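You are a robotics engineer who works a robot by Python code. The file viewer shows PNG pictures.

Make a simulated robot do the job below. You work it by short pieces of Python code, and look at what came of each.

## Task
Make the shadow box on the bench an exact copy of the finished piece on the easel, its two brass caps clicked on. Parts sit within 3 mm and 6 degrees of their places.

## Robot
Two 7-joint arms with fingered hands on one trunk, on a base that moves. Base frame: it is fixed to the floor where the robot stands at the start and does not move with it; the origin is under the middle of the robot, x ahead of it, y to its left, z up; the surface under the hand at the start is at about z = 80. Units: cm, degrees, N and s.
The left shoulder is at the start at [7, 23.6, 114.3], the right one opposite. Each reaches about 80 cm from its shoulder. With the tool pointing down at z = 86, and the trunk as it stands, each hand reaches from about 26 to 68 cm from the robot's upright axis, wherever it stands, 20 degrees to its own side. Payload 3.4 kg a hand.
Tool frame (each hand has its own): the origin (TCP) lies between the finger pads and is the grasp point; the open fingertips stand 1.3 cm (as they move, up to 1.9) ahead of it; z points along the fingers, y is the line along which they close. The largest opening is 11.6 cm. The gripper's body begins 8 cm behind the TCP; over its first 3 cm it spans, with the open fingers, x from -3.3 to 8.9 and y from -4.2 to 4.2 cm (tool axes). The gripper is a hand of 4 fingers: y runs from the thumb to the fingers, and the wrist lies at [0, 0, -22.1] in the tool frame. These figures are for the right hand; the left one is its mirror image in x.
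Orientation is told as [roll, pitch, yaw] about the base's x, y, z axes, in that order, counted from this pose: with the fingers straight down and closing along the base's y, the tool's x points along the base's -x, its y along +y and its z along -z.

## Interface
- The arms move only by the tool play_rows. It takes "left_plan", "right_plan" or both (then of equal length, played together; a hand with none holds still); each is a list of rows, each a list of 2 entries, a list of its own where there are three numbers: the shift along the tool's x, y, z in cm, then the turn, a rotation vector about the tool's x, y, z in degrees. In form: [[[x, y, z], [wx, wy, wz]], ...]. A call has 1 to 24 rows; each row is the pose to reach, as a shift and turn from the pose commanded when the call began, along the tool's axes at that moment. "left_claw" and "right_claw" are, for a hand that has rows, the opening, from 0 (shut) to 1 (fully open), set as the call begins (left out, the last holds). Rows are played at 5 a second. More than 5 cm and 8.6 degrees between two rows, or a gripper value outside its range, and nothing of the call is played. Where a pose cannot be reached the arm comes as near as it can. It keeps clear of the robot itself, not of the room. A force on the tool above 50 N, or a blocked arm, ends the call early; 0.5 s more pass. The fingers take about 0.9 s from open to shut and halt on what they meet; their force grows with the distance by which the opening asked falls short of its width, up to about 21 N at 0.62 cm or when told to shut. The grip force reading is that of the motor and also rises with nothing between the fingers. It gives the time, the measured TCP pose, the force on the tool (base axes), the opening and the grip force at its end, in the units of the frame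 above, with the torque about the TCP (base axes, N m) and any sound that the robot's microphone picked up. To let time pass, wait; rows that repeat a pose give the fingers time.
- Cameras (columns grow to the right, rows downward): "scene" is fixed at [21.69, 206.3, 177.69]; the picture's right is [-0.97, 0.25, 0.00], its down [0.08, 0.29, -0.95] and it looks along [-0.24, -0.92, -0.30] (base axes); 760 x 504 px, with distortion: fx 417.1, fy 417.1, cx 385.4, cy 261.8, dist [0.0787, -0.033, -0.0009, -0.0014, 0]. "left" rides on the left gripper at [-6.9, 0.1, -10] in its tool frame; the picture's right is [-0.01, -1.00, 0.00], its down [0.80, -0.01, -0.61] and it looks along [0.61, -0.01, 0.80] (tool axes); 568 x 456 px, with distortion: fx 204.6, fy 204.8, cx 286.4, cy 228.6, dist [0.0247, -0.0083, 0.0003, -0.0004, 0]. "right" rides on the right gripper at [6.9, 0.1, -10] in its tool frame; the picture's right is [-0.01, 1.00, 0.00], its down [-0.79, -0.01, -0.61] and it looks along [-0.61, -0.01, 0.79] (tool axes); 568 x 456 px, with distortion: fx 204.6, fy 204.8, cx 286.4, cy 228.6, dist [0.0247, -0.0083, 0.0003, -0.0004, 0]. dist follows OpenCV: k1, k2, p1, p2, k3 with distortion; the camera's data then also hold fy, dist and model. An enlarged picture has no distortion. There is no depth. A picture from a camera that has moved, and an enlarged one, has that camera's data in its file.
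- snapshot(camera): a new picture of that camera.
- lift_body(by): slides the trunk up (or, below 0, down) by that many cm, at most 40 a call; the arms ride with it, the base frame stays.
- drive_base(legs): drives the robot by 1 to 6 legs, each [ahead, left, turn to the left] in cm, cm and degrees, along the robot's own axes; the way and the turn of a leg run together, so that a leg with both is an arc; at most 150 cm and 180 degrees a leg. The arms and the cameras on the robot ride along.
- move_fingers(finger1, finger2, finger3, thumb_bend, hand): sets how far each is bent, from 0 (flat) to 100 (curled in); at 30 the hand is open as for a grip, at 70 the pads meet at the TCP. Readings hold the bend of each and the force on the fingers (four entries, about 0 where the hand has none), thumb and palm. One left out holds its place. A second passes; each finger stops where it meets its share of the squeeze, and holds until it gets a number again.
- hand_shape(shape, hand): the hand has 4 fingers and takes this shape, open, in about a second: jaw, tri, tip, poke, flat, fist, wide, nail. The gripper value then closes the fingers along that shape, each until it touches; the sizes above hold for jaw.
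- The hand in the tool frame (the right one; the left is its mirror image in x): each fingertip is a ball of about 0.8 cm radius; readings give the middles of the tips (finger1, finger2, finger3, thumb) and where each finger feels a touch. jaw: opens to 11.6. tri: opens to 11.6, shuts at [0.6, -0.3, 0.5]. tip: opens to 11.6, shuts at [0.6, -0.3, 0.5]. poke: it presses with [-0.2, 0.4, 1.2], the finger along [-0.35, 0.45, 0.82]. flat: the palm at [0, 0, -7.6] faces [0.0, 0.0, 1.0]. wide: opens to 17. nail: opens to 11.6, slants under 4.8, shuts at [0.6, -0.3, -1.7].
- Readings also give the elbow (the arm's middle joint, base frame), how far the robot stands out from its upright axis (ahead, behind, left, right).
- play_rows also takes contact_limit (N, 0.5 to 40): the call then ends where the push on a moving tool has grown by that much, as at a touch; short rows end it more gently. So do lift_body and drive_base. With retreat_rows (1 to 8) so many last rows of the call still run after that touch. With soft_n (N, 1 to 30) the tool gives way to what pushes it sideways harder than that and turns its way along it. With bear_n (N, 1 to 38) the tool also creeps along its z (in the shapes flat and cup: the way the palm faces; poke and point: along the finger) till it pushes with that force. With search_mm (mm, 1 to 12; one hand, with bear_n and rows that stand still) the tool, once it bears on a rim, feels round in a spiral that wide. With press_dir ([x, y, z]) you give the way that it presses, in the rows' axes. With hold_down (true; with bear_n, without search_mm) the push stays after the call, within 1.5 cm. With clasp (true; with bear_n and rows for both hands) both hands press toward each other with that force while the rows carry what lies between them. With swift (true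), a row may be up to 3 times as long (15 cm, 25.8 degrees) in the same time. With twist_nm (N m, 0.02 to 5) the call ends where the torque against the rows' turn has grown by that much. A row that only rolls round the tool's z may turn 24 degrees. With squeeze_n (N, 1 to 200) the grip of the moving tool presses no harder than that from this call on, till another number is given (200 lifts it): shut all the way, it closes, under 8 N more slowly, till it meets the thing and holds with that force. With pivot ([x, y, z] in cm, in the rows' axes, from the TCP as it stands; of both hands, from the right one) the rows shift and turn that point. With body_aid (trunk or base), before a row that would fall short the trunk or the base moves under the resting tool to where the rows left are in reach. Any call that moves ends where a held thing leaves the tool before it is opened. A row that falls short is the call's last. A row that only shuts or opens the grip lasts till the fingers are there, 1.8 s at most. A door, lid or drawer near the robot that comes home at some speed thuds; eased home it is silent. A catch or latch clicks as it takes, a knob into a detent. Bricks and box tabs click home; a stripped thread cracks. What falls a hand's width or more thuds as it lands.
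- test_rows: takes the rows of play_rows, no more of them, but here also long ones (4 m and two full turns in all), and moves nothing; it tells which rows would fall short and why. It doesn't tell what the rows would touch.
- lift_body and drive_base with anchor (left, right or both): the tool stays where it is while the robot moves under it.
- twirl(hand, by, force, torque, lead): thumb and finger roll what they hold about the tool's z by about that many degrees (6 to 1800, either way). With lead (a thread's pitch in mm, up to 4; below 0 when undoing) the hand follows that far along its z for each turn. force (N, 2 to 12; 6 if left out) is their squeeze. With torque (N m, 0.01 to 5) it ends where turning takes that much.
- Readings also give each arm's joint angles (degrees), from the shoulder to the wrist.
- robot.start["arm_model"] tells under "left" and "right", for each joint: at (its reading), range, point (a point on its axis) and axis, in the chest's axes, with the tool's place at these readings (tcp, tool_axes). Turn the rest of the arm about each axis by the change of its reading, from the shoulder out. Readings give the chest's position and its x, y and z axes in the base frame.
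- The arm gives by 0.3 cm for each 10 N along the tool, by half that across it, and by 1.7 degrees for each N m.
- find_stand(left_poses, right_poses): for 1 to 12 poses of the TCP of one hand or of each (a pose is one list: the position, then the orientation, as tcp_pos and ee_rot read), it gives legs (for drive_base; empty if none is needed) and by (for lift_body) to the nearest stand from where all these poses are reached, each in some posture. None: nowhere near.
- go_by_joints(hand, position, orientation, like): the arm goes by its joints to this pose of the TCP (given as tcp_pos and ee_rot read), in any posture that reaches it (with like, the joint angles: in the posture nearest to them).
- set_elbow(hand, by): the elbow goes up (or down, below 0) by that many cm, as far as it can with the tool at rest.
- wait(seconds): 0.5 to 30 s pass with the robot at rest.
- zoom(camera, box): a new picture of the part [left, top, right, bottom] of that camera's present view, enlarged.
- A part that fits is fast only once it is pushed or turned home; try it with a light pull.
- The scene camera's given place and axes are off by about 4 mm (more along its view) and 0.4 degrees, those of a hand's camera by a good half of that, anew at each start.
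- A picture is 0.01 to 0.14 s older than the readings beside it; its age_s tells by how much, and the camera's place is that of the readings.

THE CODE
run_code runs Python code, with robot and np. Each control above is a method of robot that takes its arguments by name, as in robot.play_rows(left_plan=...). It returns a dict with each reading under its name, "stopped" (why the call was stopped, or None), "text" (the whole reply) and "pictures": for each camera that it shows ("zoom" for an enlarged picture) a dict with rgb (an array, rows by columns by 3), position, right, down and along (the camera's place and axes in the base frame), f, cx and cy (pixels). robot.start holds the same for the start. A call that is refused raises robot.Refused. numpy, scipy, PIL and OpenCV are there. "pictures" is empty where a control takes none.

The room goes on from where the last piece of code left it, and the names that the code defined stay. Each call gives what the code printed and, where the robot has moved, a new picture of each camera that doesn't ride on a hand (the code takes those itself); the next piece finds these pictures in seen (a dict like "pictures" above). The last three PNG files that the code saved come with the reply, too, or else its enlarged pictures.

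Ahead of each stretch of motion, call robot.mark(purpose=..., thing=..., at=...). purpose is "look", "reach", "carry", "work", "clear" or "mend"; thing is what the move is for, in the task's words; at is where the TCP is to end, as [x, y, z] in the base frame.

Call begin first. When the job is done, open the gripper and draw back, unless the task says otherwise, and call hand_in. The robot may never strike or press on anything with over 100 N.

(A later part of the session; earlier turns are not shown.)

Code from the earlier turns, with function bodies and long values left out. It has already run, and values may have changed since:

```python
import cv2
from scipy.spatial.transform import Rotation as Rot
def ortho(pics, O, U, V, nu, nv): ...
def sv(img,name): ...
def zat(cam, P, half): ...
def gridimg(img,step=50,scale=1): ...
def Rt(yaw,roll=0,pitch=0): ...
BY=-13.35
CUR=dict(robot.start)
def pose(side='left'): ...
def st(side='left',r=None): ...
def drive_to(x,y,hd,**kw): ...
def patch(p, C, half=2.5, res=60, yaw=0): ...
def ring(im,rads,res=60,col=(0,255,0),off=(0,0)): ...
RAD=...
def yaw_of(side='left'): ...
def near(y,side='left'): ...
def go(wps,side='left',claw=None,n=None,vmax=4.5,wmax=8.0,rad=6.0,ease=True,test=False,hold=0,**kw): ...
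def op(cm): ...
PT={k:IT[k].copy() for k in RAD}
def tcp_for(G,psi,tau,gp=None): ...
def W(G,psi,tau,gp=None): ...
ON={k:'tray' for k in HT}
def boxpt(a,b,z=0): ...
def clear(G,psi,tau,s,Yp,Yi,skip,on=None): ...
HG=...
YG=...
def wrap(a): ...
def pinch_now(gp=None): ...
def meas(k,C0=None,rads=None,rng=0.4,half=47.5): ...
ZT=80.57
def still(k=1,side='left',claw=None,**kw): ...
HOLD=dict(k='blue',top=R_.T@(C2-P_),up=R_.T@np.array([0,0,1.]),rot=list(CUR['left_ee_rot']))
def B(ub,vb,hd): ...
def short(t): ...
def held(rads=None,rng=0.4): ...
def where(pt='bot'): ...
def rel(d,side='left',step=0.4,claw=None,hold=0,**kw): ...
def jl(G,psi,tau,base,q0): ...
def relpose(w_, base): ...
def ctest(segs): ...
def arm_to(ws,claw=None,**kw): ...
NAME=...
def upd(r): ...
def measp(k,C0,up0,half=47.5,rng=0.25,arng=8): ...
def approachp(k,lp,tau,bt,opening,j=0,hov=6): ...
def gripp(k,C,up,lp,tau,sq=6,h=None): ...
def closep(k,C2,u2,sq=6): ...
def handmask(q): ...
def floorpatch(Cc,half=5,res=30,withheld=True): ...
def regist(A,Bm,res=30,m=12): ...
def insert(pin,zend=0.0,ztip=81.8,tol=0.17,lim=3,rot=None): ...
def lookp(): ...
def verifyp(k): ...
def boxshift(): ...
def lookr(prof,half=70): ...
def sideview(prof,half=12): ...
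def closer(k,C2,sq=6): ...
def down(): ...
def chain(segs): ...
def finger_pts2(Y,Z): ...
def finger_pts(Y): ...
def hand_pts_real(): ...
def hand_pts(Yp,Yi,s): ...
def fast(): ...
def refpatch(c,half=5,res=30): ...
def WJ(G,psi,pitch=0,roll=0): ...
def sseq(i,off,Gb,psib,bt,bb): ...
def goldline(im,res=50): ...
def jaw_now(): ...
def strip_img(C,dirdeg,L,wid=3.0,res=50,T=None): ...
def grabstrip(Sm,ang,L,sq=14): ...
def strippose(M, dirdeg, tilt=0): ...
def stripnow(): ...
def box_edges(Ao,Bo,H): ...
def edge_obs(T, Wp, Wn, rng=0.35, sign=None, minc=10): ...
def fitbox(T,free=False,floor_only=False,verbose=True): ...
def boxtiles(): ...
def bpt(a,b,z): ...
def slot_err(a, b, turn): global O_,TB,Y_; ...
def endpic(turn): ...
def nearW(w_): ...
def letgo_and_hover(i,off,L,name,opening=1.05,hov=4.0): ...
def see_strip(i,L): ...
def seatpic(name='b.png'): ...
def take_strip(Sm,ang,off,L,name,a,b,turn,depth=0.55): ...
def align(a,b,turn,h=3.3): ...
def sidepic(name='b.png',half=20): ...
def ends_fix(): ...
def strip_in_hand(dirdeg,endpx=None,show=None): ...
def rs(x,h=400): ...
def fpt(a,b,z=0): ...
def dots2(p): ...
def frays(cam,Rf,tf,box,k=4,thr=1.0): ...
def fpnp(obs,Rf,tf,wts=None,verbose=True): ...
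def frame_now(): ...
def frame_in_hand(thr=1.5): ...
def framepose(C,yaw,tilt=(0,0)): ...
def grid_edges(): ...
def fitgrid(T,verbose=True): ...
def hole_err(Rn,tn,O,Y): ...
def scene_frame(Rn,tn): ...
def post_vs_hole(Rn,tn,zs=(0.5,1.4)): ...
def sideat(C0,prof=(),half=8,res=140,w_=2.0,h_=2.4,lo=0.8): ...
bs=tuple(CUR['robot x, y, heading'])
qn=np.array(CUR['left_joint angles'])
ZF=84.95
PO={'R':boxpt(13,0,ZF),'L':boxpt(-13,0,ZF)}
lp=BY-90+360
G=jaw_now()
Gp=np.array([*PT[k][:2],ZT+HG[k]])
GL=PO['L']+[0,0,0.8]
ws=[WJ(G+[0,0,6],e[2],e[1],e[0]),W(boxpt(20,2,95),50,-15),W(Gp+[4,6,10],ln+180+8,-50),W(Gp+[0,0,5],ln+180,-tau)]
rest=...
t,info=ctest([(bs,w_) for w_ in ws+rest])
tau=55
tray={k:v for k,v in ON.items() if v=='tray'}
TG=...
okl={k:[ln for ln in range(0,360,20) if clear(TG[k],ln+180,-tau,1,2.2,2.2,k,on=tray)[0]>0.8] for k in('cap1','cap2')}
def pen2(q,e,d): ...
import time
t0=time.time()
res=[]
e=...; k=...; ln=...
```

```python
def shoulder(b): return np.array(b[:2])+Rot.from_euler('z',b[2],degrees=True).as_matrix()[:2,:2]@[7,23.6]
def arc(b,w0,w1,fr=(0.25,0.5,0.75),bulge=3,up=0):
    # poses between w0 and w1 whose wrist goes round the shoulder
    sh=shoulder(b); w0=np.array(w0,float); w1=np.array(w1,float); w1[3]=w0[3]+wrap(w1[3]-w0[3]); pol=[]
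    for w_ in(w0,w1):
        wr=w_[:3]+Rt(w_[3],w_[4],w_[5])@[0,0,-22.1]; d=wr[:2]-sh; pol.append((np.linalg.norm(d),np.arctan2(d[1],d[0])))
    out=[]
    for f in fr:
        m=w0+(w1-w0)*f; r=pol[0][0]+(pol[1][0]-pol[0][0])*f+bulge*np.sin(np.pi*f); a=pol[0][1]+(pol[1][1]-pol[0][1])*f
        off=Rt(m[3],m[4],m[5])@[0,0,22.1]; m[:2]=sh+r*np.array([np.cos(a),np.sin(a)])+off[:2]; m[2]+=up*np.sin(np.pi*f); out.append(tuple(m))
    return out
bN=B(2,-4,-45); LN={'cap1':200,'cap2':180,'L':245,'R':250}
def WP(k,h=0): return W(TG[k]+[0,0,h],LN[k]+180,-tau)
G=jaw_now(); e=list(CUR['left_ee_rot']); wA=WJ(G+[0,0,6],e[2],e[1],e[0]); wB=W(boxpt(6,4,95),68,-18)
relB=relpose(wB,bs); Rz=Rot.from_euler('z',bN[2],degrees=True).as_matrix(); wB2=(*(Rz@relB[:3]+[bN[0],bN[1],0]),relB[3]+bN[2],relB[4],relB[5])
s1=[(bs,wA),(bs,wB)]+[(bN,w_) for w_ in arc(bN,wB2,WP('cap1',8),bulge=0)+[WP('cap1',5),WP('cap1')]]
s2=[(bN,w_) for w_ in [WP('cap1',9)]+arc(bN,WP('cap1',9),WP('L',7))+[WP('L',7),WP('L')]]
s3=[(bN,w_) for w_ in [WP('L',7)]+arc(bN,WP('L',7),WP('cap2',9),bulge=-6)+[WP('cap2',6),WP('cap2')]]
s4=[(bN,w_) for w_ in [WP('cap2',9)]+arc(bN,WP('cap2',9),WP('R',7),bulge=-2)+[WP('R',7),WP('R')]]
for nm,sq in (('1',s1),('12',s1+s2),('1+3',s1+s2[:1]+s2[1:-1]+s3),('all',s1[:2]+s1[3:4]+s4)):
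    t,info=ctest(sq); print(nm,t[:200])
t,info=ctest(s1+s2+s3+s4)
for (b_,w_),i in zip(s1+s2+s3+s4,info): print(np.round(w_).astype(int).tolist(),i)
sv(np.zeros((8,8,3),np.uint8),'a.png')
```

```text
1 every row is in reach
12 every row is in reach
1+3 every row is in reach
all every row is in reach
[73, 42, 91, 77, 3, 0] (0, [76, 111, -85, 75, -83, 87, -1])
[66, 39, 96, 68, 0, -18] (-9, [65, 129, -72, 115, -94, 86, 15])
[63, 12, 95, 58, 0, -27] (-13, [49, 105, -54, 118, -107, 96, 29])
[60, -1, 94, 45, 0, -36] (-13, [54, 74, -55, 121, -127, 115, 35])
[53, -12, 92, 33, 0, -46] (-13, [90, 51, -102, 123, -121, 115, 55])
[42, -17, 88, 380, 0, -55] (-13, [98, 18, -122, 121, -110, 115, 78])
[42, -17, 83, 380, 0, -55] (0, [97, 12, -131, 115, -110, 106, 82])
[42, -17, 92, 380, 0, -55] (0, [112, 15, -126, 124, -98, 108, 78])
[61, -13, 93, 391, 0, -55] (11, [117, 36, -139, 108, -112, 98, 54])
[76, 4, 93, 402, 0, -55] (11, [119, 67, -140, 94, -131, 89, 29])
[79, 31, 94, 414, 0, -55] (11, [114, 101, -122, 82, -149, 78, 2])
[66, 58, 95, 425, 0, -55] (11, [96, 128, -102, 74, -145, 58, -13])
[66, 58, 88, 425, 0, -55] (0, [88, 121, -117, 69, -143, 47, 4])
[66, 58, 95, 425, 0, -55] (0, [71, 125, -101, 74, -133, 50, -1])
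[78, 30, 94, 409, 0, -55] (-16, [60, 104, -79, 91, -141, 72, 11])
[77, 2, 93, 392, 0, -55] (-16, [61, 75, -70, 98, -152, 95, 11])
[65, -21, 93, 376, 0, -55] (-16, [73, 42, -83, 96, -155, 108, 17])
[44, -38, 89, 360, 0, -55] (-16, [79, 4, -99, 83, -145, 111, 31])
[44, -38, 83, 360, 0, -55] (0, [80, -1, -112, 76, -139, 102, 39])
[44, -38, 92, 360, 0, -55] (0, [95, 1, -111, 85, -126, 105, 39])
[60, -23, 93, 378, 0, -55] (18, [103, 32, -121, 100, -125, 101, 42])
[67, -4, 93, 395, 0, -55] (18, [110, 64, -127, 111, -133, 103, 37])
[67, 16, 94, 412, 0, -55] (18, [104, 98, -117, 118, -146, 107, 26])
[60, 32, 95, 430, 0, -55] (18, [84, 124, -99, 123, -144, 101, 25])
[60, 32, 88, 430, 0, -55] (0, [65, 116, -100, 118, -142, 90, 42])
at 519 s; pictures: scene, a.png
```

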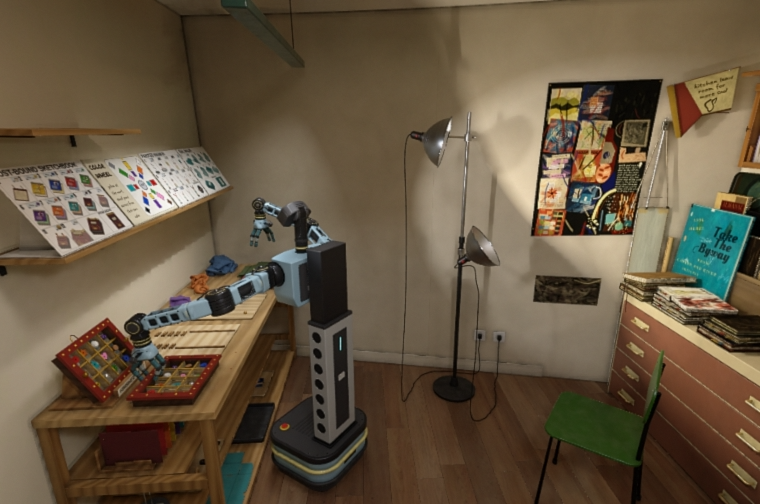

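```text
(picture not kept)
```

```python
k='cap1'; LN['cap1']=192
robot.mark(purpose='clear',thing='red frame',at=np.round(wB[:3],1).tolist())
r=arm_to([wA,wB],rad=2.5); st()
sv(robot.snapshot(camera='left')['pictures']['left']['rgb'],'c.png')
if r is not None and not CUR['stopped']:
    robot.mark(purpose='reach',thing=NAME[k],at=np.round(WP(k)[:3],1).tolist())
    drive_to(*bN); print(CUR['robot x, y, heading'],CUR['stopped']); bs=tuple(CUR['robot x, y, heading'])
    e=CUR['left_ee_rot']; w0=(*CUR['left_tcp_pos'],e[2],e[0],e[1])
    r=arm_to(arc(bs,w0,WP(k,7),bulge=1)+[WP(k,4.5)],claw=op(3.0),rad=4); st()
    if r is not None:
        C,s,q=meas(k); print('seen',np.round(C,2),np.round(C-PT[k],2),round(s,1)); sv(ring(patch(q,C,3,60,0),[0.6,0.8],60),'a.png'); sv(robot.snapshot(camera='left')['pictures']['left']['rgb'],'b.png')
```

```text
t 520.4 stop: None | tcp [65.571, 39.332, 96.236] [-0.31, -18.19, 67.84] F [-0.4, -0.4, 0.2] w 3.48 grip 0.0 ff [0.0, 0.1, 0.0, 0.1, 0.1, 0.0] q [81, 128, -79, 116, -101, 95, 13]
[1.3, -4.2, -44.9] None
t 526.4 stop: None | tcp [42.378, -17.228, 87.516] [0.17, -54.78, 11.87] F [0.7, -1.4, 0.5] w 2.99 grip 0.0 ff [0.0, 0.1, 0.1, 0.0, 0.0, 0.0] q [96, 21, -123, 127, -118, 115, 75]
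seen [ 41.63 -17.48  81.89] [-0.02 -0.11  0.  ] 7.1
at 526 s; pictures: scene, c.png, a.png, b.png
```

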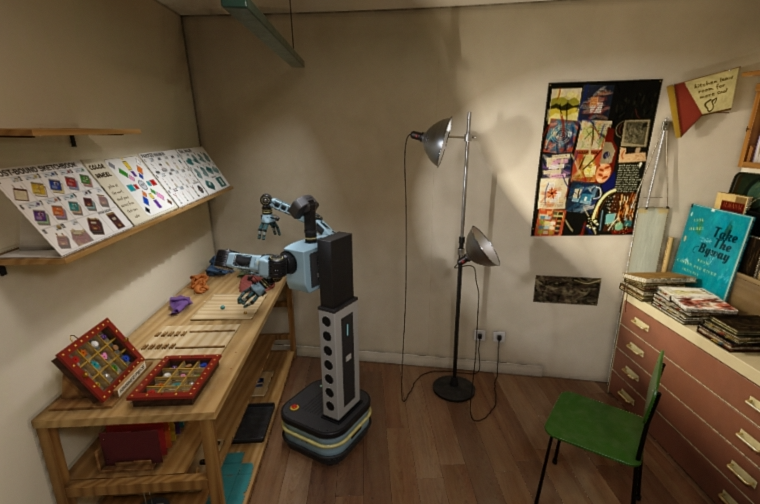

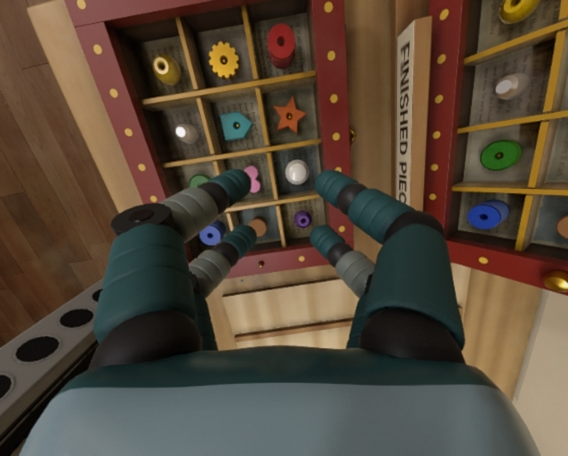

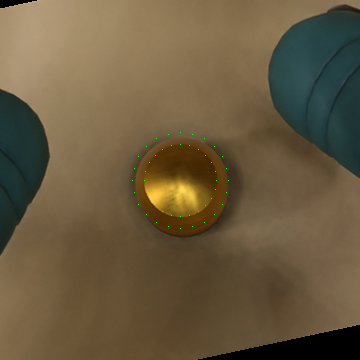

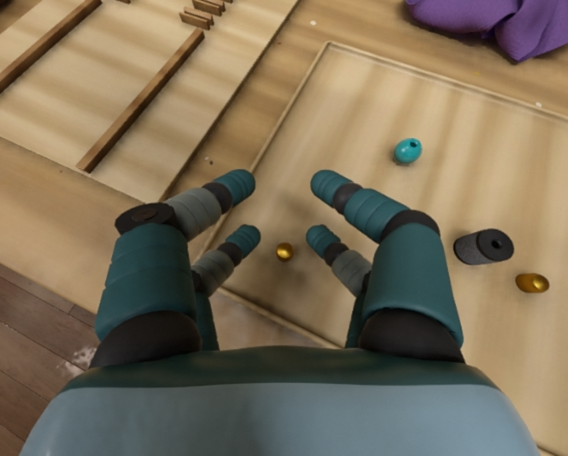

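```python
e=CUR['left_ee_rot']; G=np.array([C[0],C[1],ZT+0.8])
go([W(G,near(e[2]),-55)],vmax=1.5,contact_limit=3); st(); print(CUR['left_fingertips'])
C2,s,q=meas(k,C,half=60); G[:2]=C2[:2]; d=G-pinch_now(); print('pinch error',np.round(-d,2),'seen',np.round(C2-C,2),s)
P,R=pose(); print('tips',[np.round(P+R@np.array(t_)-[C2[0],C2[1],ZT],2).tolist() for t_ in CUR['left_fingertips']])
sv(ring(patch(q,C2,3,60,e[2]),[0.6,0.8],60),'a.png'); h0=zat('scene',G,10); sv(h0['rgb'],'b.png')
```

```text
t 528.6 stop: None | tcp [42.357, -17.34, 83.415] [-0.19, -55.3, 12.26] F [-0.6, 0.3, 0.0] w 2.99 grip 0.0 ff [0.1, 0.0, 0.0, 0.0, 0.0, 0.1] q [97, 13, -131, 122, -117, 108, 81]
[[-1.91, 2.22, 0.44], [1.81, 2.29, 0.52], [1.88, -2.3, 0.45], [-1.85, -2.29, 0.42]]
pinch error [ 0.01 -0.04  0.2 ] seen [0.06 0.04 0.  ] 7.769984
tips [[1.61, 2.58, 4.16], [-0.41, 2.21, 1.06], [0.46, -2.3, 1.05], [2.51, -1.84, 4.13]]
at 529 s; pictures: scene, a.png, b.png
```

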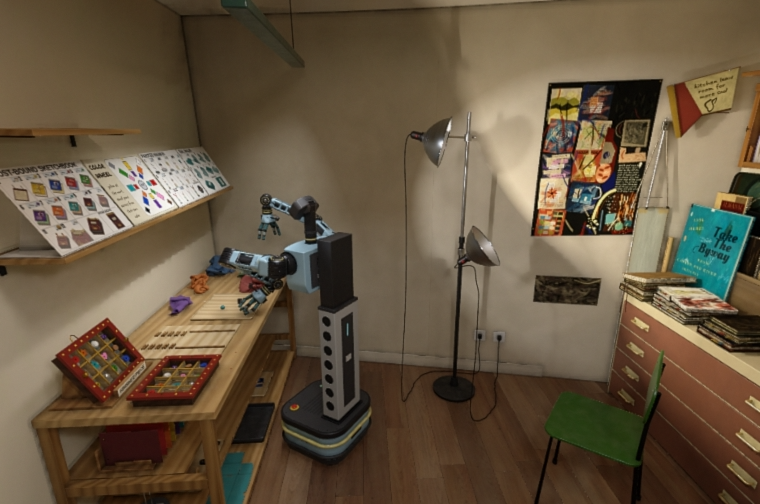

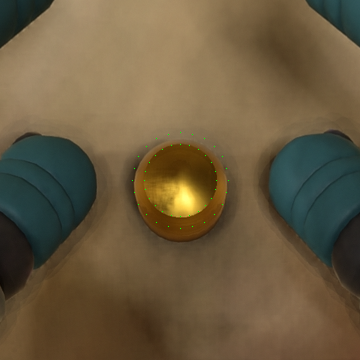

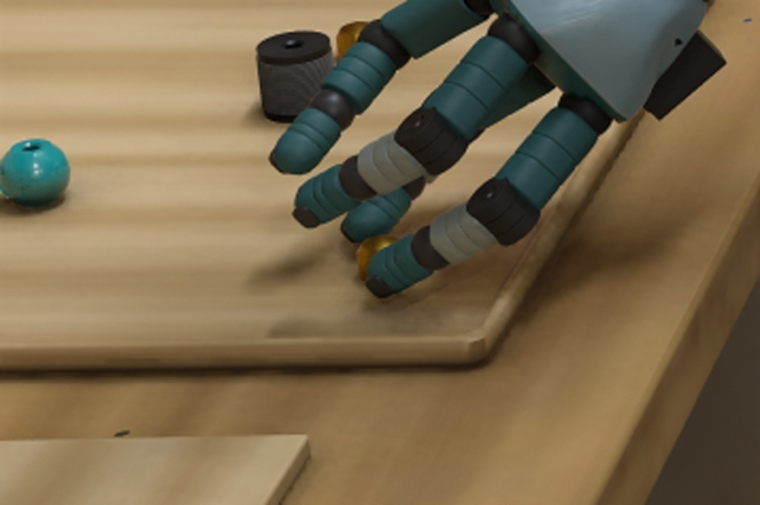

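```python
rel([0,0,-0.3],step=0.15,contact_limit=2); st()
C2,s,q=meas(k,C2,half=60); P,R=pose(); print('tips',[np.round(P+R@np.array(t_)-[C2[0],C2[1],ZT],2).tolist() for t_ in CUR['left_fingertips']])
hz=pinch_now()[2]-ZT; print(hz)
if hz<0.88:
    q=closer(k,C2,sq=10); P,R=pose(); C3=HOLD['C']; print('tips',[np.round(P+R@np.array(t_)-[C3[0],C3[1],ZT],2).tolist() for t_ in CUR['left_fingertips']]); print([ (kk,CUR[kk]) for kk in CUR if 'touch' in kk and 'left' in kk])
    sv(ring(patch(q,C3,3,60,e[2]),[0.6,0.8],60),'a.png')
h0=zat('scene',G,10); sv(h0['rgb'],'b.png')
```

```text
t 529.8 stop: stopped in row 2 (left hand): the force on the tool changed by as much as was asked; the commanded pose now lies on the row's line, as far along as the tool got | tcp [42.321, -17.455, 83.249] [-0.23, -55.36, 12.25] F [0.7, 0.2, 2.4] w 3.0 grip 0.0 ff [0.0, 1.0, 0.9, 0.1, 0.0, 0.0] q [97, 13, -132, 122, -117, 108, 81]
tips [[1.64, 2.53, 4.0], [-0.55, 2.2, 0.88], [0.49, -2.35, 0.88], [2.54, -1.89, 3.97]]
0.8315876551152144
t 531.6 stop: None | tcp [42.322, -17.475, 83.256] [-0.22, -55.32, 12.25] F [0.5, 0.4, -0.7] w 0.52 grip 9.8 ff [0.0, 8.0, 7.9, 0.0, 0.0, 0.0] q [97, 13, -131, 121, -117, 107, 81]
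[[-1.92, 0.52, 0.44], [1.99, 1.34, 0.43], [1.9, -1.31, 0.38], [-1.9, -0.71, 0.3]]
moved by [-0.02 -0.06  0.  ]
tips [[2.02, 0.91, 4.01], [-0.33, 1.23, 0.8], [0.23, -1.35, 0.91], [2.15, -0.32, 4.08]]
[('left_touch', [None, [1.99, 0.76, 0.42], [1.89, -0.69, 0.35], None])]
at 532 s; pictures: scene, a.png, b.png
```

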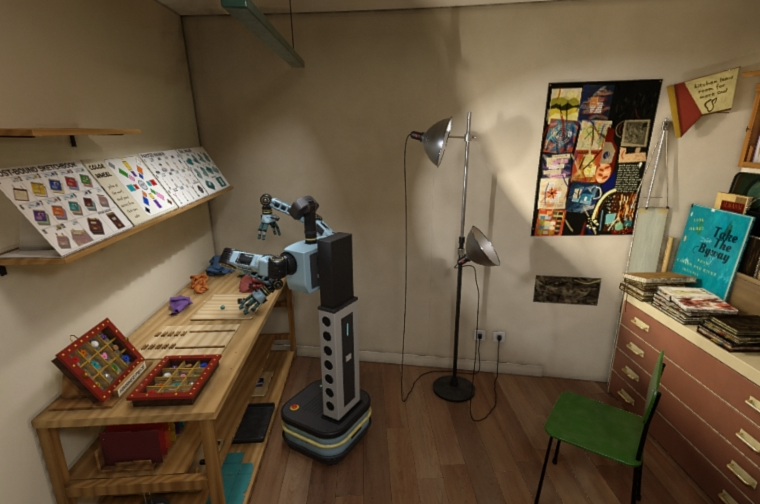

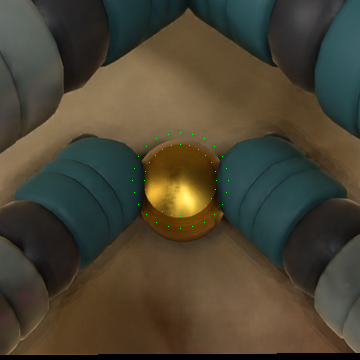

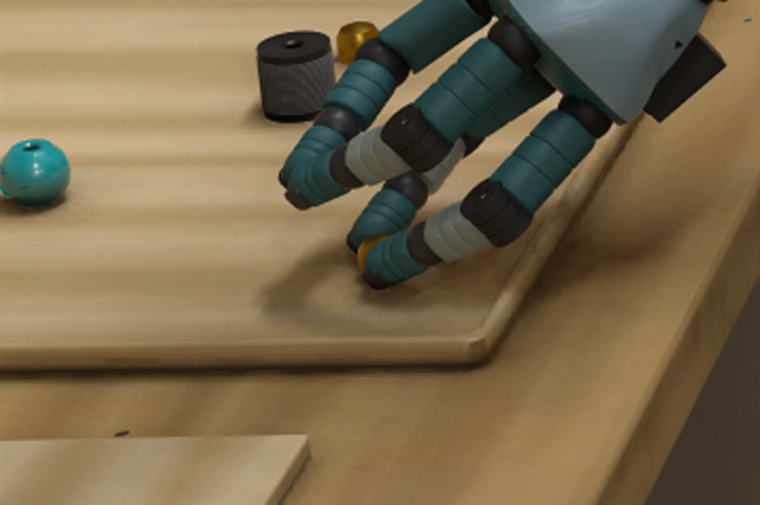

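```python
robot.mark(purpose='carry',thing=NAME[k],at=np.round(WP('L')[:3],1).tolist())
e=list(CUR['left_ee_rot']); G=pinch_now()
go([W(G+[0.5,0,4.5],e[2]+2,e[1])],vmax=2.0); st(); print(CUR['left_touch'],CUR['left_fingertips'])
top0=HOLD['top'].copy(); C,dC,s,q=held(); print('shift in the pinch',np.round(dC,2),s)
sv(ring(patch(q,C,3,60,e[2]),[0.6,0.8],60),'a.png'); sv(sideat(where(),[(0.8,0),(0.8,0.9),(0.6,1.3)]),'b.png')
```

```text
t 532.9 stop: None | tcp [42.629, -17.302, 87.832] [-0.22, -55.13, 14.04] F [0.5, -0.1, -1.2] w 0.5 grip 10.2 ff [0.0, 7.1, 7.9, 0.0, 0.1, 0.0] q [106, 15, -129, 126, -109, 107, 79]
[None, [2.08, 0.77, 0.48], [1.89, -0.74, 0.36], None] [[-1.92, 0.52, 0.44], [1.99, 1.34, 0.43], [1.93, -1.24, 0.37], [-1.92, -0.65, 0.31]]
shift in the pinch [-0.04  0.04  0.  ] 8.212721
at 533 s; pictures: scene, a.png, b.png
```

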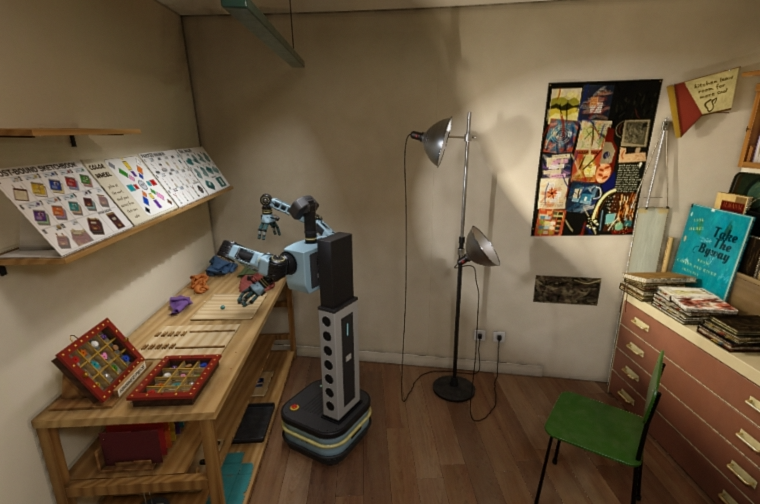

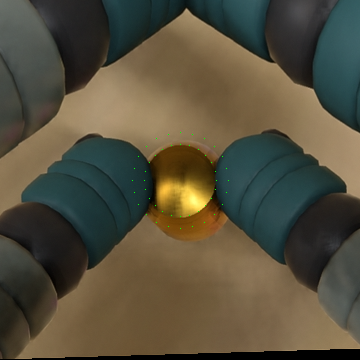

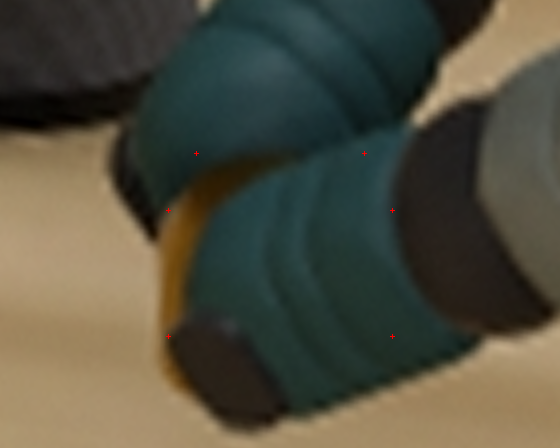

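```python
def sidefrom(h0,C0,prof,res=140,w_=2.0,h_=2.4,lo=0.8):
    d=C0-h0['position']; d[2]=0; d/=np.linalg.norm(d); rt=np.array([d[1],-d[0],0])
    im=ortho(h0,C0-rt*w_+[0,0,h_],rt/res,[0,0,-1/res],int(2*w_*res),int((h_+lo)*res)).copy()
    for r_,z in prof:
        for sg in(1,-1): cv2.drawMarker(im,(int((w_+sg*r_)*res),int((h_-z)*res)),(255,0,0),cv2.MARKER_CROSS,5,1)
    return im
CP=[(0.8,0),(0.8,0.9),(0.6,1.3)]
sv(np.hstack([sidefrom(h0,HOLD['C']-[0,0,1.3],CP),sideat(where(),CP)]),'b.png')
q=zat('left',where('top'),24); im=patch(q,where('top'),1.5,200,yaw_of()); sv(gridimg(im,50),'a.png')
q=zat('right',where('top'),24); sv(q['rgb'],'c.png')
for i in range(1): print(CUR['left_touch'],CUR['left_fingertips'],CUR['left_finger bends'] if 'left_finger bends' in CUR else [kk for kk in CUR if kk.startswith('left')])
```

```text
[None, [2.08, 0.77, 0.48], [1.89, -0.74, 0.36], None] [[-1.92, 0.52, 0.44], [1.99, 1.34, 0.43], [1.93, -1.24, 0.37], [-1.92, -0.65, 0.31]] ['left_tcp_pos', 'left_ee_rot', 'left_wrist_force', 'left_torque', 'left_width', 'left_finger_force', 'left_shape', 'left_bend', 'left_finger forces', 'left_fingertips', 'left_joint angles', 'left_elbow', "left joints allow a turn about the tool's z of", 'left_mean force', 'left_touch', 'left_tcp_raw', 'left_still pressing with']
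at 533 s; pictures: b.png, a.png, c.png
```

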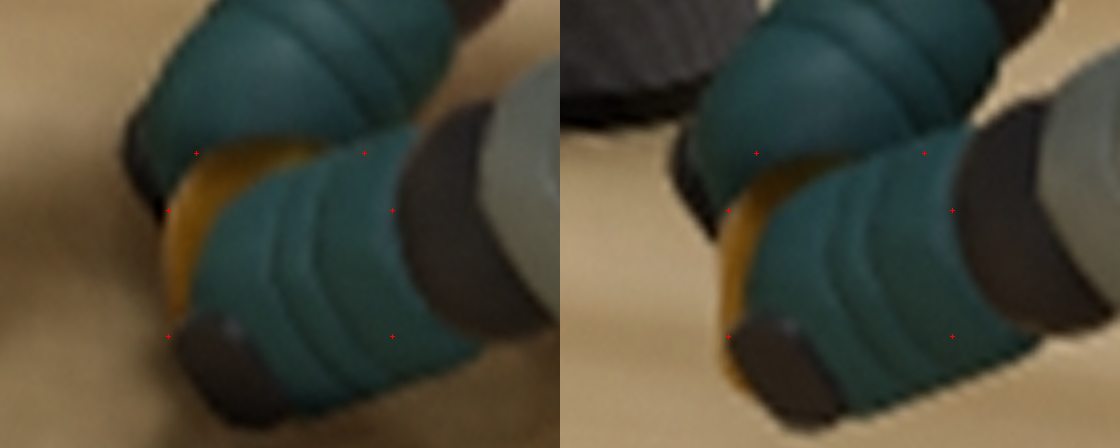

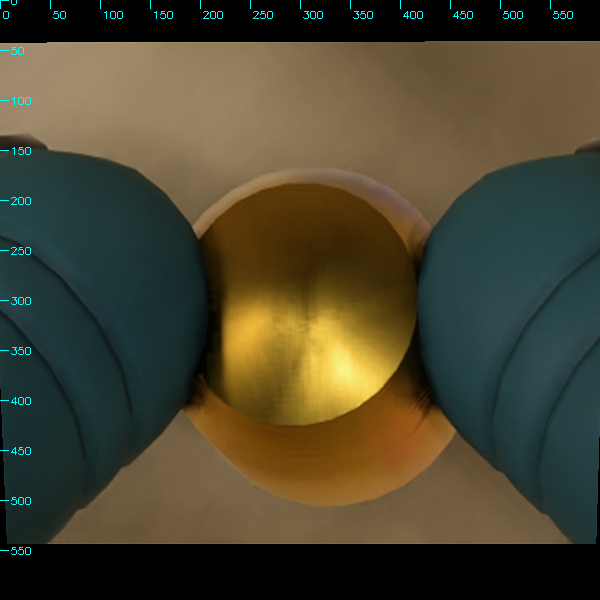

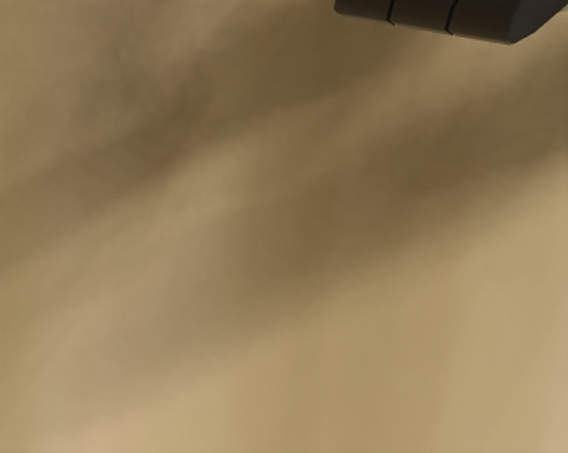

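```python
robot.mark(purpose='mend',thing=NAME[k],at=(np.array(CUR['left_tcp_pos'])-[0,0,4.4]).round(1).tolist())
e=list(CUR['left_ee_rot']); G=pinch_now(); G[2]=ZT+1.12
go([W(G,e[2],e[1])],vmax=1.5,contact_limit=2); st(); print(pinch_now()[2]-ZT,CUR['left_touch'],CUR['left_fingertips'],CUR['left_bend'])
q=zat('left',where('top'),24); im=patch(q,where('top'),1.5,200,yaw_of()); sv(gridimg(im,50),'a.png'); sv(sideat(where(),CP),'b.png')
```

```text
t 535.1 stop: None | tcp [42.906, -17.499, 83.475] [-0.02, -55.3, 14.45] F [0.5, -0.4, 0.7] w 0.5 grip 10.3 ff [0.0, 7.5, 8.2, 0.0, 0.0, 0.0] q [99, 12, -133, 120, -113, 105, 82]
1.0582865776674169 [None, [2.05, 0.91, 0.52], [1.88, -0.66, 0.4], None] [[-1.92, 0.52, 0.44], [1.94, 1.28, 0.41], [1.93, -1.24, 0.37], [-1.92, -0.65, 0.31]] [72.0, 66.0, 67.0, 73.0]
at 535 s; pictures: scene, a.png, b.png
```

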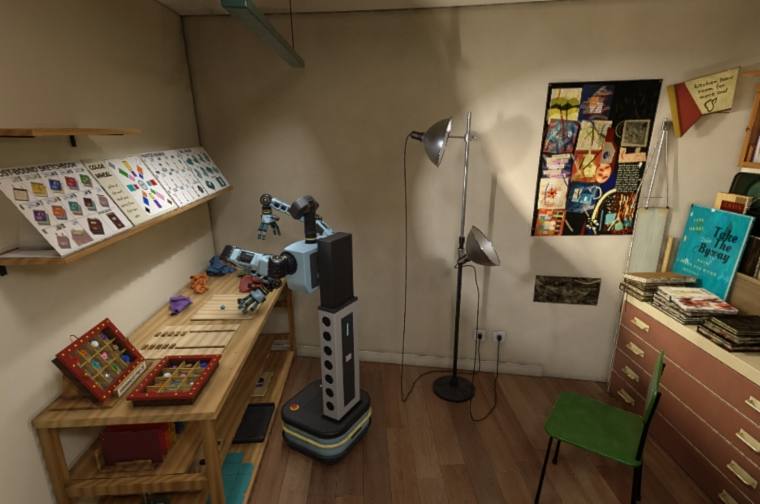

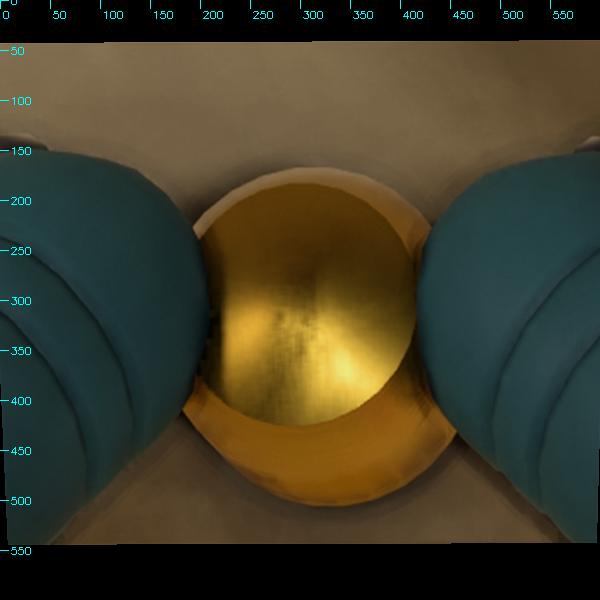

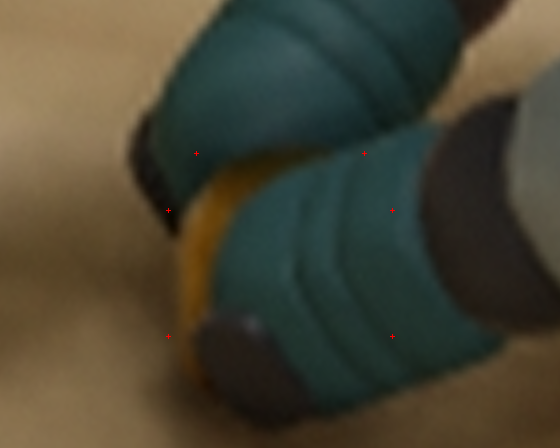

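```python
still(1,claw=op(2.4)); st()
C2,s,q=meas(k,np.array([*where('top')[:2],ZT+1.3]),half=60); print(np.round(C2,2),s)
e=list(CUR['left_ee_rot']); G=np.array([C2[0],C2[1],ZT+0.9]); wv=W(G,e[2],-63)
print(short(go([wv],test=True)))
go([wv],vmax=1.0,wmax=3,contact_limit=4); st(); print(pinch_now()[2]-ZT)
rel([0,0,-0.45],step=0.15,contact_limit=7); st(); print(pinch_now()[2]-ZT,CUR['left_touch'],CUR['left_fingertips'])
C2,s,q=meas(k,C2,half=60); P,R=pose(); print('tips',[np.round(P+R@np.array(t_)-[C2[0],C2[1],ZT],2).tolist() for t_ in CUR['left_fingertips']])
q=zat('left',C2,30); im=patch(q,C2,2,150,yaw_of()); sv(gridimg(im,50),'a.png'); sv(sideat(C2-[0,0,1.3],CP,w_=3,h_=3,lo=1.2,res=110),'b.png')
```

```text
t 536.0 stop: None | tcp [42.915, -17.458, 83.451] [0.02, -55.25, 14.43] F [0.6, -0.8, 0.2] w 2.2 grip 0.0 ff [0.1, 0.0, 0.1, 0.0, 0.1, 0.1] q [99, 12, -133, 120, -113, 105, 82]
[ 42.24 -17.71  81.87] 7.4922996
every row is in reach
t 537.6 stop: None | tcp [42.46, -17.552, 83.511] [-0.06, -62.78, 14.29] F [-1.2, 0.1, -0.2] w 2.28 grip 0.1 ff [0.1, 0.1, 0.1, 0.0, 0.0, 0.0] q [98, 4, -136, 116, -111, 109, 85]
1.0227080958775616
t 539.1 stop: stopped in row 3 (left hand): the force on the tool changed by as much as was asked; the commanded pose now lies on the row's line, as far along as the tool got | tcp [42.482, -17.512, 83.249] [0.19, -62.77, 14.06] F [-0.2, 0.1, 2.6] w 2.17 grip 0.0 ff [0.0, 0.4, 2.3, 0.0, 0.1, 0.1] q [98, 4, -136, 116, -111, 108, 85]
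0.7607833376788875 [None, [2.29, 2.2, 1.42], [2.3, -2.11, 1.4], None] [[-1.85, 1.93, 0.44], [1.89, 1.94, 0.5], [1.95, -1.96, 0.42], [-1.92, -1.98, 0.51]]
tips [[1.15, 2.22, 4.13], [-0.46, 1.83, 0.77], [0.41, -1.98, 0.75], [2.21, -1.54, 4.15]]
at 539 s; pictures: scene, a.png, b.png
```

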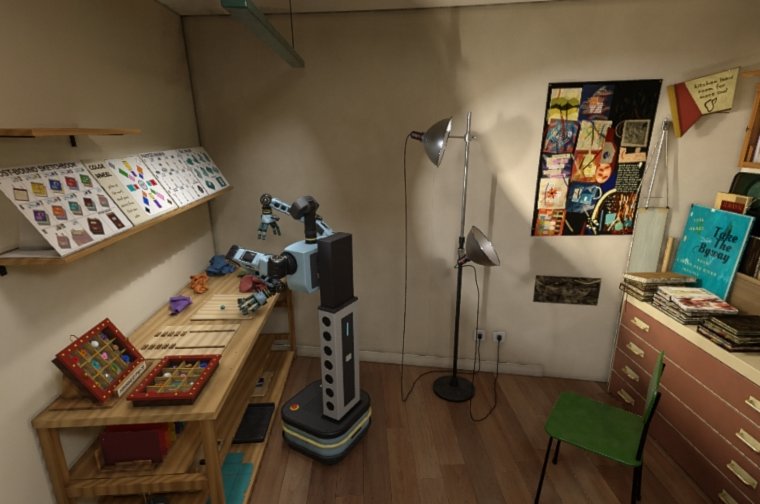

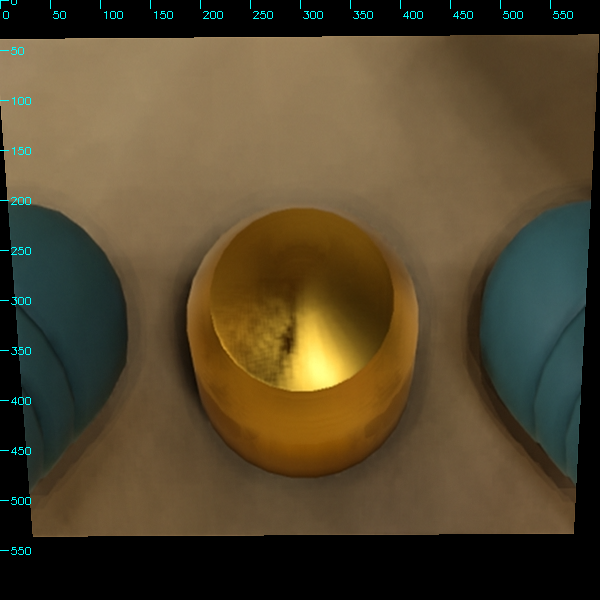

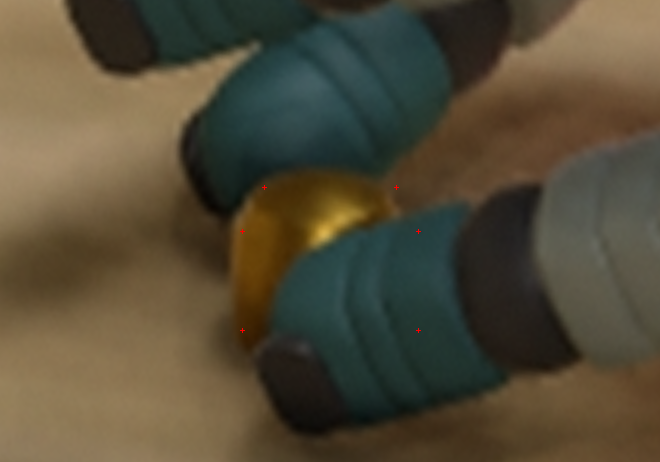

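```python
e=list(CUR['left_ee_rot']); TG['cap1']=np.array([C2[0],C2[1],ZT+0.7]); LN['cap1']=e[2]+180
for tau in (68,72):
    s1=[(bs,WP('cap1'))]
    s2=[(bs,w_) for w_ in [WP('cap1',5)]+arc(bs,WP('cap1',9),WP('L',7),bulge=-4)+[WP('L',5),WP('L')]]
    s3=[(bs,w_) for w_ in [WP('L',7)]+arc(bs,WP('L',7),WP('cap2',9),bulge=-6)+[WP('cap2',5),WP('cap2')]]
    s4=[(bs,w_) for w_ in [WP('cap2',6)]+arc(bs,WP('cap2',9),WP('R',7),bulge=-2)+[WP('R',5),WP('R')]]
    for nm,sq in (('1',s1),('12',s1+s2),('all',s1+s2+s3+s4)):
        t,info=ctest(sq); print(tau,nm,t[:200])
    for (b_,w_),i in zip(s1+s2+s3+s4,info): print(np.round(w_).astype(int).tolist(),i)
sv(np.zeros((8,8,3),np.uint8),'a.png')
```

```text
68 1 every row is in reach
68 12 every row is in reach
68 all every row is in reach
[42, -18, 83, 374, 0, -68] (0, [97, -2, -139, 111, -108, 109, 87])
[42, -18, 88, 374, 0, -68] (0, [107, -1, -136, 118, -102, 109, 86])
[58, -10, 93, 387, 0, -68] (13, [119, 30, -147, 120, -117, 104, 67])
[70, 7, 93, 400, 0, -68] (13, [119, 75, -144, 114, -149, 105, 38])
[74, 30, 94, 412, 0, -68] (13, [101, 108, -118, 102, -164, 87, 16])
[66, 57, 93, 425, 0, -68] (13, [80, 125, -112, 80, -160, 55, 20])
[66, 57, 88, 425, 0, -68] (0, [69, 115, -120, 74, -158, 50, 37])
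[66, 57, 95, 425, 0, -68] (0, [53, 123, -103, 82, -150, 50, 32])
[78, 30, 94, 409, 0, -68] (-16, [43, 103, -72, 95, -155, 76, 25])
[77, 3, 94, 392, 0, -68] (-16, [56, 72, -70, 100, -164, 99, 16])
[65, -21, 93, 376, 0, -68] (-16, [76, 39, -94, 95, -162, 111, 23])
[44, -38, 88, 360, 0, -68] (-16, [79, -3, -109, 77, -150, 114, 36])
[44, -38, 83, 360, 0, -68] (0, [79, -9, -120, 70, -142, 107, 44])
[44, -38, 89, 360, 0, -68] (0, [90, -7, -120, 79, -132, 109, 44])
[60, -23, 93, 378, 0, -68] (18, [104, 23, -129, 98, -128, 106, 49])
[67, -4, 94, 395, 0, -68] (18, [113, 52, -141, 110, -134, 106, 49])
[67, 15, 94, 412, 0, -68] (18, [117, 92, -137, 118, -156, 114, 32])
[60, 32, 93, 430, 0, -68] (18, [88, 118, -113, 123, -160, 109, 34])
[60, 32, 88, 430, 0, -68] (0, [67, 109, -108, 117, -152, 102, 50])
72 1 every row is in reach
72 12 every row is in reach
72 all left hand would fall short: row 13, 15, 16, 17, 18, 19, 20 (row 13: joint 5 at its end (1 is at the shoulder); short by 14.0 cm and 8.0 degrees; another posture of the ar
[42, -18, 83, 374, 0, -72] (0, [95, -5, -141, 109, -108, 112, 88])
[42, -18, 88, 374, 0, -72] (0, [105, -4, -138, 116, -102, 112, 87])
[58, -10, 93, 387, 0, -72] (13, [117, 28, -147, 119, -118, 107, 69])
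[70, 7, 93, 400, 0, -72] (13, [116, 72, -145, 113, -151, 107, 41])
[74, 30, 94, 412, 0, -72] (13, [94, 106, -115, 102, -164, 88, 21])
[66, 57, 93, 425, 0, -72] (13, [69, 121, -112, 81, -162, 56, 32])
[66, 57, 88, 425, 0, -72] (0, [57, 111, -118, 75, -159, 52, 49])
[66, 57, 95, 425, 0, -72] (0, [42, 120, -101, 83, -153, 51, 43])
[78, 30, 94, 409, 0, -72] (-16, [33, 102, -66, 95, -158, 78, 30])
[77, 3, 94, 392, 0, -72] (-16, [57, 72, -74, 100, -164, 100, 18])
[65, -21, 93, 376, 0, -72] (-16, [80, 37, -101, 94, -162, 111, 27])
[44, -38, 88, 360, 0, -72] (-16, [80, -6, -114, 76, -148, 115, 39])
[44, -38, 83, 360, 0, -72] (0, [78, -12, -124, 67, -142, 108, 45])
[44, -38, 89, 360, 0, -72] (0, [90, -10, -123, 77, -133, 110, 46])
[60, -23, 93, 378, 0, -72] (18, [104, 20, -132, 97, -128, 107, 51])
[67, -4, 94, 395, 0, -72] (18, [114, 48, -145, 109, -133, 107, 52])
[67, 15, 94, 412, 0, -72] (18, [116, 90, -140, 118, -158, 115, 35])
[60, 32, 93, 430, 0, -72] (18, [86, 115, -115, 122, -162, 111, 37])
[60, 32, 88, 430, 0, -72] (0, [65, 106, -108, 116, -154, 105, 52])
at 539 s; pictures: scene, a.png
```

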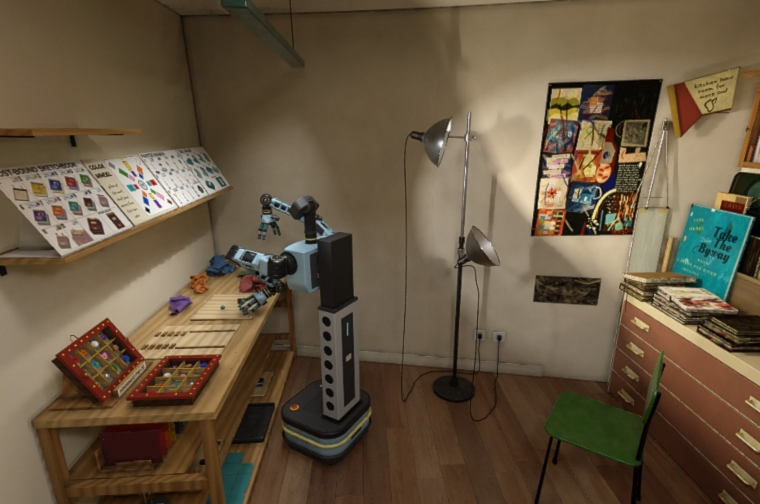

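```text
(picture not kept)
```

```python
tau=68; e=list(CUR['left_ee_rot']); ld=np.array([np.cos(np.radians(e[2])),np.sin(np.radians(e[2])),0]); G=np.array([C2[0],C2[1],ZT+0.62])+ld*0.05
go([W(G,e[2],-tau)],vmax=0.5,wmax=1.7,contact_limit=6); st(); print(pinch_now()[2]-ZT,CUR['left_touch'])
C2,s,q=meas(k,C2,half=60); P,R=pose(); print('tips',[np.round(P+R@np.array(t_)-[C2[0],C2[1],ZT],2).tolist() for t_ in CUR['left_fingertips']])
d=pinch_now()-C2; print('pinch - cap (along lean, across)',round(d@ld,2),round(d@np.cross([0,0,1],ld),2))
q=zat('left',C2,30); im=patch(q,C2,2,150,yaw_of()); sv(gridimg(im,50),'a.png'); sv(sideat(C2-[0,0,1.3],CP,w_=3,h_=3,lo=1.2,res=110),'b.png')
```

```text
t 540.6 stop: stopped in row 5 (left hand): the force on the tool changed by as much as was asked; the commanded pose now lies on the row's line, as far along as the tool got | tcp [42.324, -17.412, 83.17] [0.08, -66.99, 14.16] F [0.5, -0.4, 2.8] w 2.23 grip 0.0 ff [0.0, 0.7, 2.0, 0.1, 0.1, 0.0] q [97, 0, -138, 113, -110, 110, 87]
0.6557246764717206 [None, [2.31, 2.11, 1.47], [2.25, -2.16, 1.43], None]
tips [[0.89, 2.22, 4.13], [-0.48, 1.88, 0.67], [0.39, -1.92, 0.64], [1.94, -1.55, 4.17]]
pinch - cap (along lean, across) -0.0 0.0
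at 541 s; pictures: scene, a.png, b.png
```

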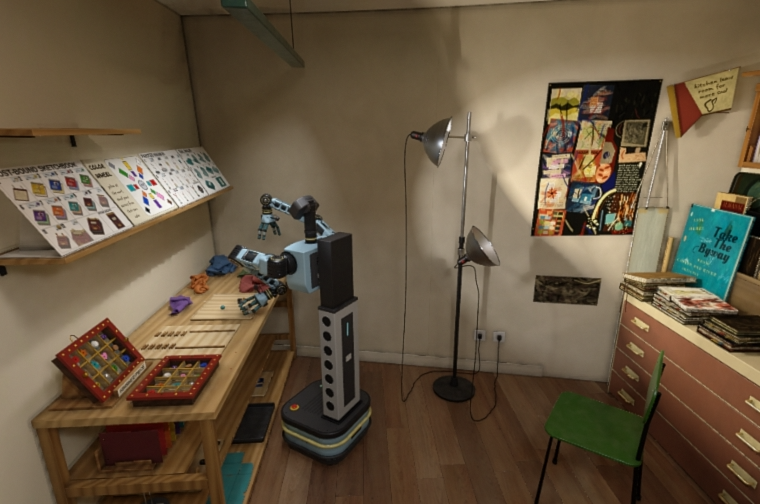

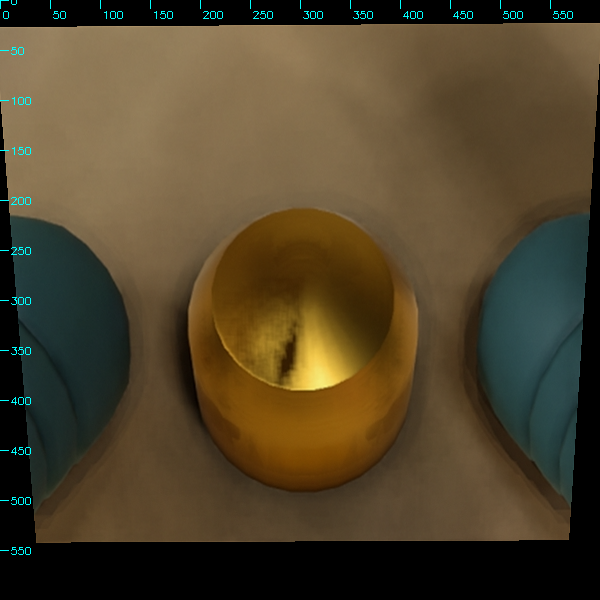

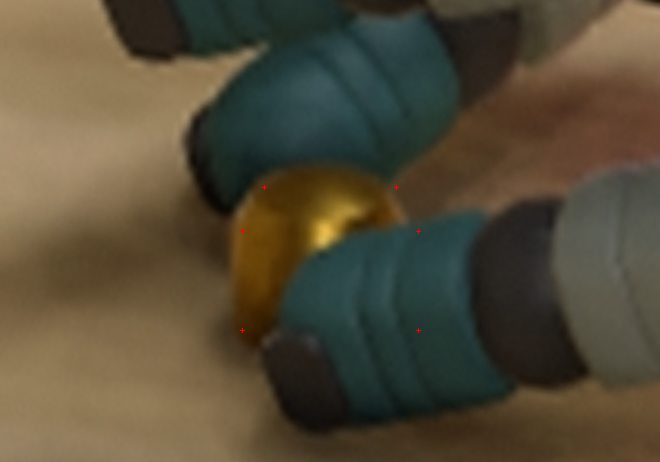

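```python
rel(ld*0.12,claw=0,squeeze_n=7,hold=1); st()
q=closer(k,C2,sq=10); P,R=pose(); C3=HOLD['C']; print('tips',[np.round(P+R@np.array(t_)-[C3[0],C3[1],ZT],2).tolist() for t_ in CUR['left_fingertips']],CUR['left_touch'])
def inpinch():
    q=zat('left',where('top'),24); return patch(q,where('top'),1.5,150,yaw_of())
A0=inpinch(); S0=sideat(where(),CP,res=110)
robot.mark(purpose='carry',thing=NAME[k],at=np.round(WP('L')[:3],1).tolist())
e=list(CUR['left_ee_rot']); G=pinch_now()
go([W(G+[0.5,0,4.0],e[2]+2,e[1])],vmax=1.5); st(); print(CUR['left_touch'],CUR['left_fingertips'])
A1=inpinch(); S1=sideat(where(),CP,res=110); sv(gridimg(np.hstack([A0,A1]),50),'a.png'); sv(np.hstack([S0,S1]),'b.png')
```

```text
t 541.7 stop: None | tcp [42.624, -17.488, 83.187] [-0.41, -67.39, 14.52] F [1.2, -0.5, 2.0] w 0.02 grip 7.0 ff [0.0, 1.7, 2.5, 0.0, 0.1, 0.0] q [96, 0, -139, 113, -110, 110, 88]
t 542.2 stop: None | tcp [42.603, -17.479, 83.187] [-0.29, -67.4, 14.42] F [1.1, 0.4, 2.9] w 0.23 grip 10.3 ff [0.0, 10.8, 10.4, 0.1, 0.0, 0.0] q [96, 0, -139, 113, -110, 110, 88]
[[-1.85, 0.56, 0.42], [1.86, 1.42, 0.53], [1.88, -1.24, 0.54], [-1.9, -0.49, 0.38]]
moved by [ 0.12 -0.03  0.  ]
tips [[1.36, 0.85, 4.16], [-0.13, 1.35, 0.69], [0.52, -1.23, 0.68], [1.6, -0.18, 4.23]] [None, [1.9, 0.9, 0.56], [1.91, -0.82, 0.55], None]
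t 543.7 stop: None | tcp [43.204, -17.486, 87.17] [0.39, -67.34, 15.77] F [-0.2, -0.1, -0.9] w 0.23 grip 10.0 ff [0.0, 9.9, 9.9, 0.0, 0.0, 0.0] q [107, -2, -139, 117, -101, 106, 86]
[None, [1.89, 0.87, 0.57], [1.9, -0.66, 0.46], None] [[-1.85, 0.56, 0.42], [1.86, 1.42, 0.53], [1.88, -1.24, 0.54], [-1.9, -0.49, 0.38]]
at 544 s; pictures: scene, a.png, b.png
```

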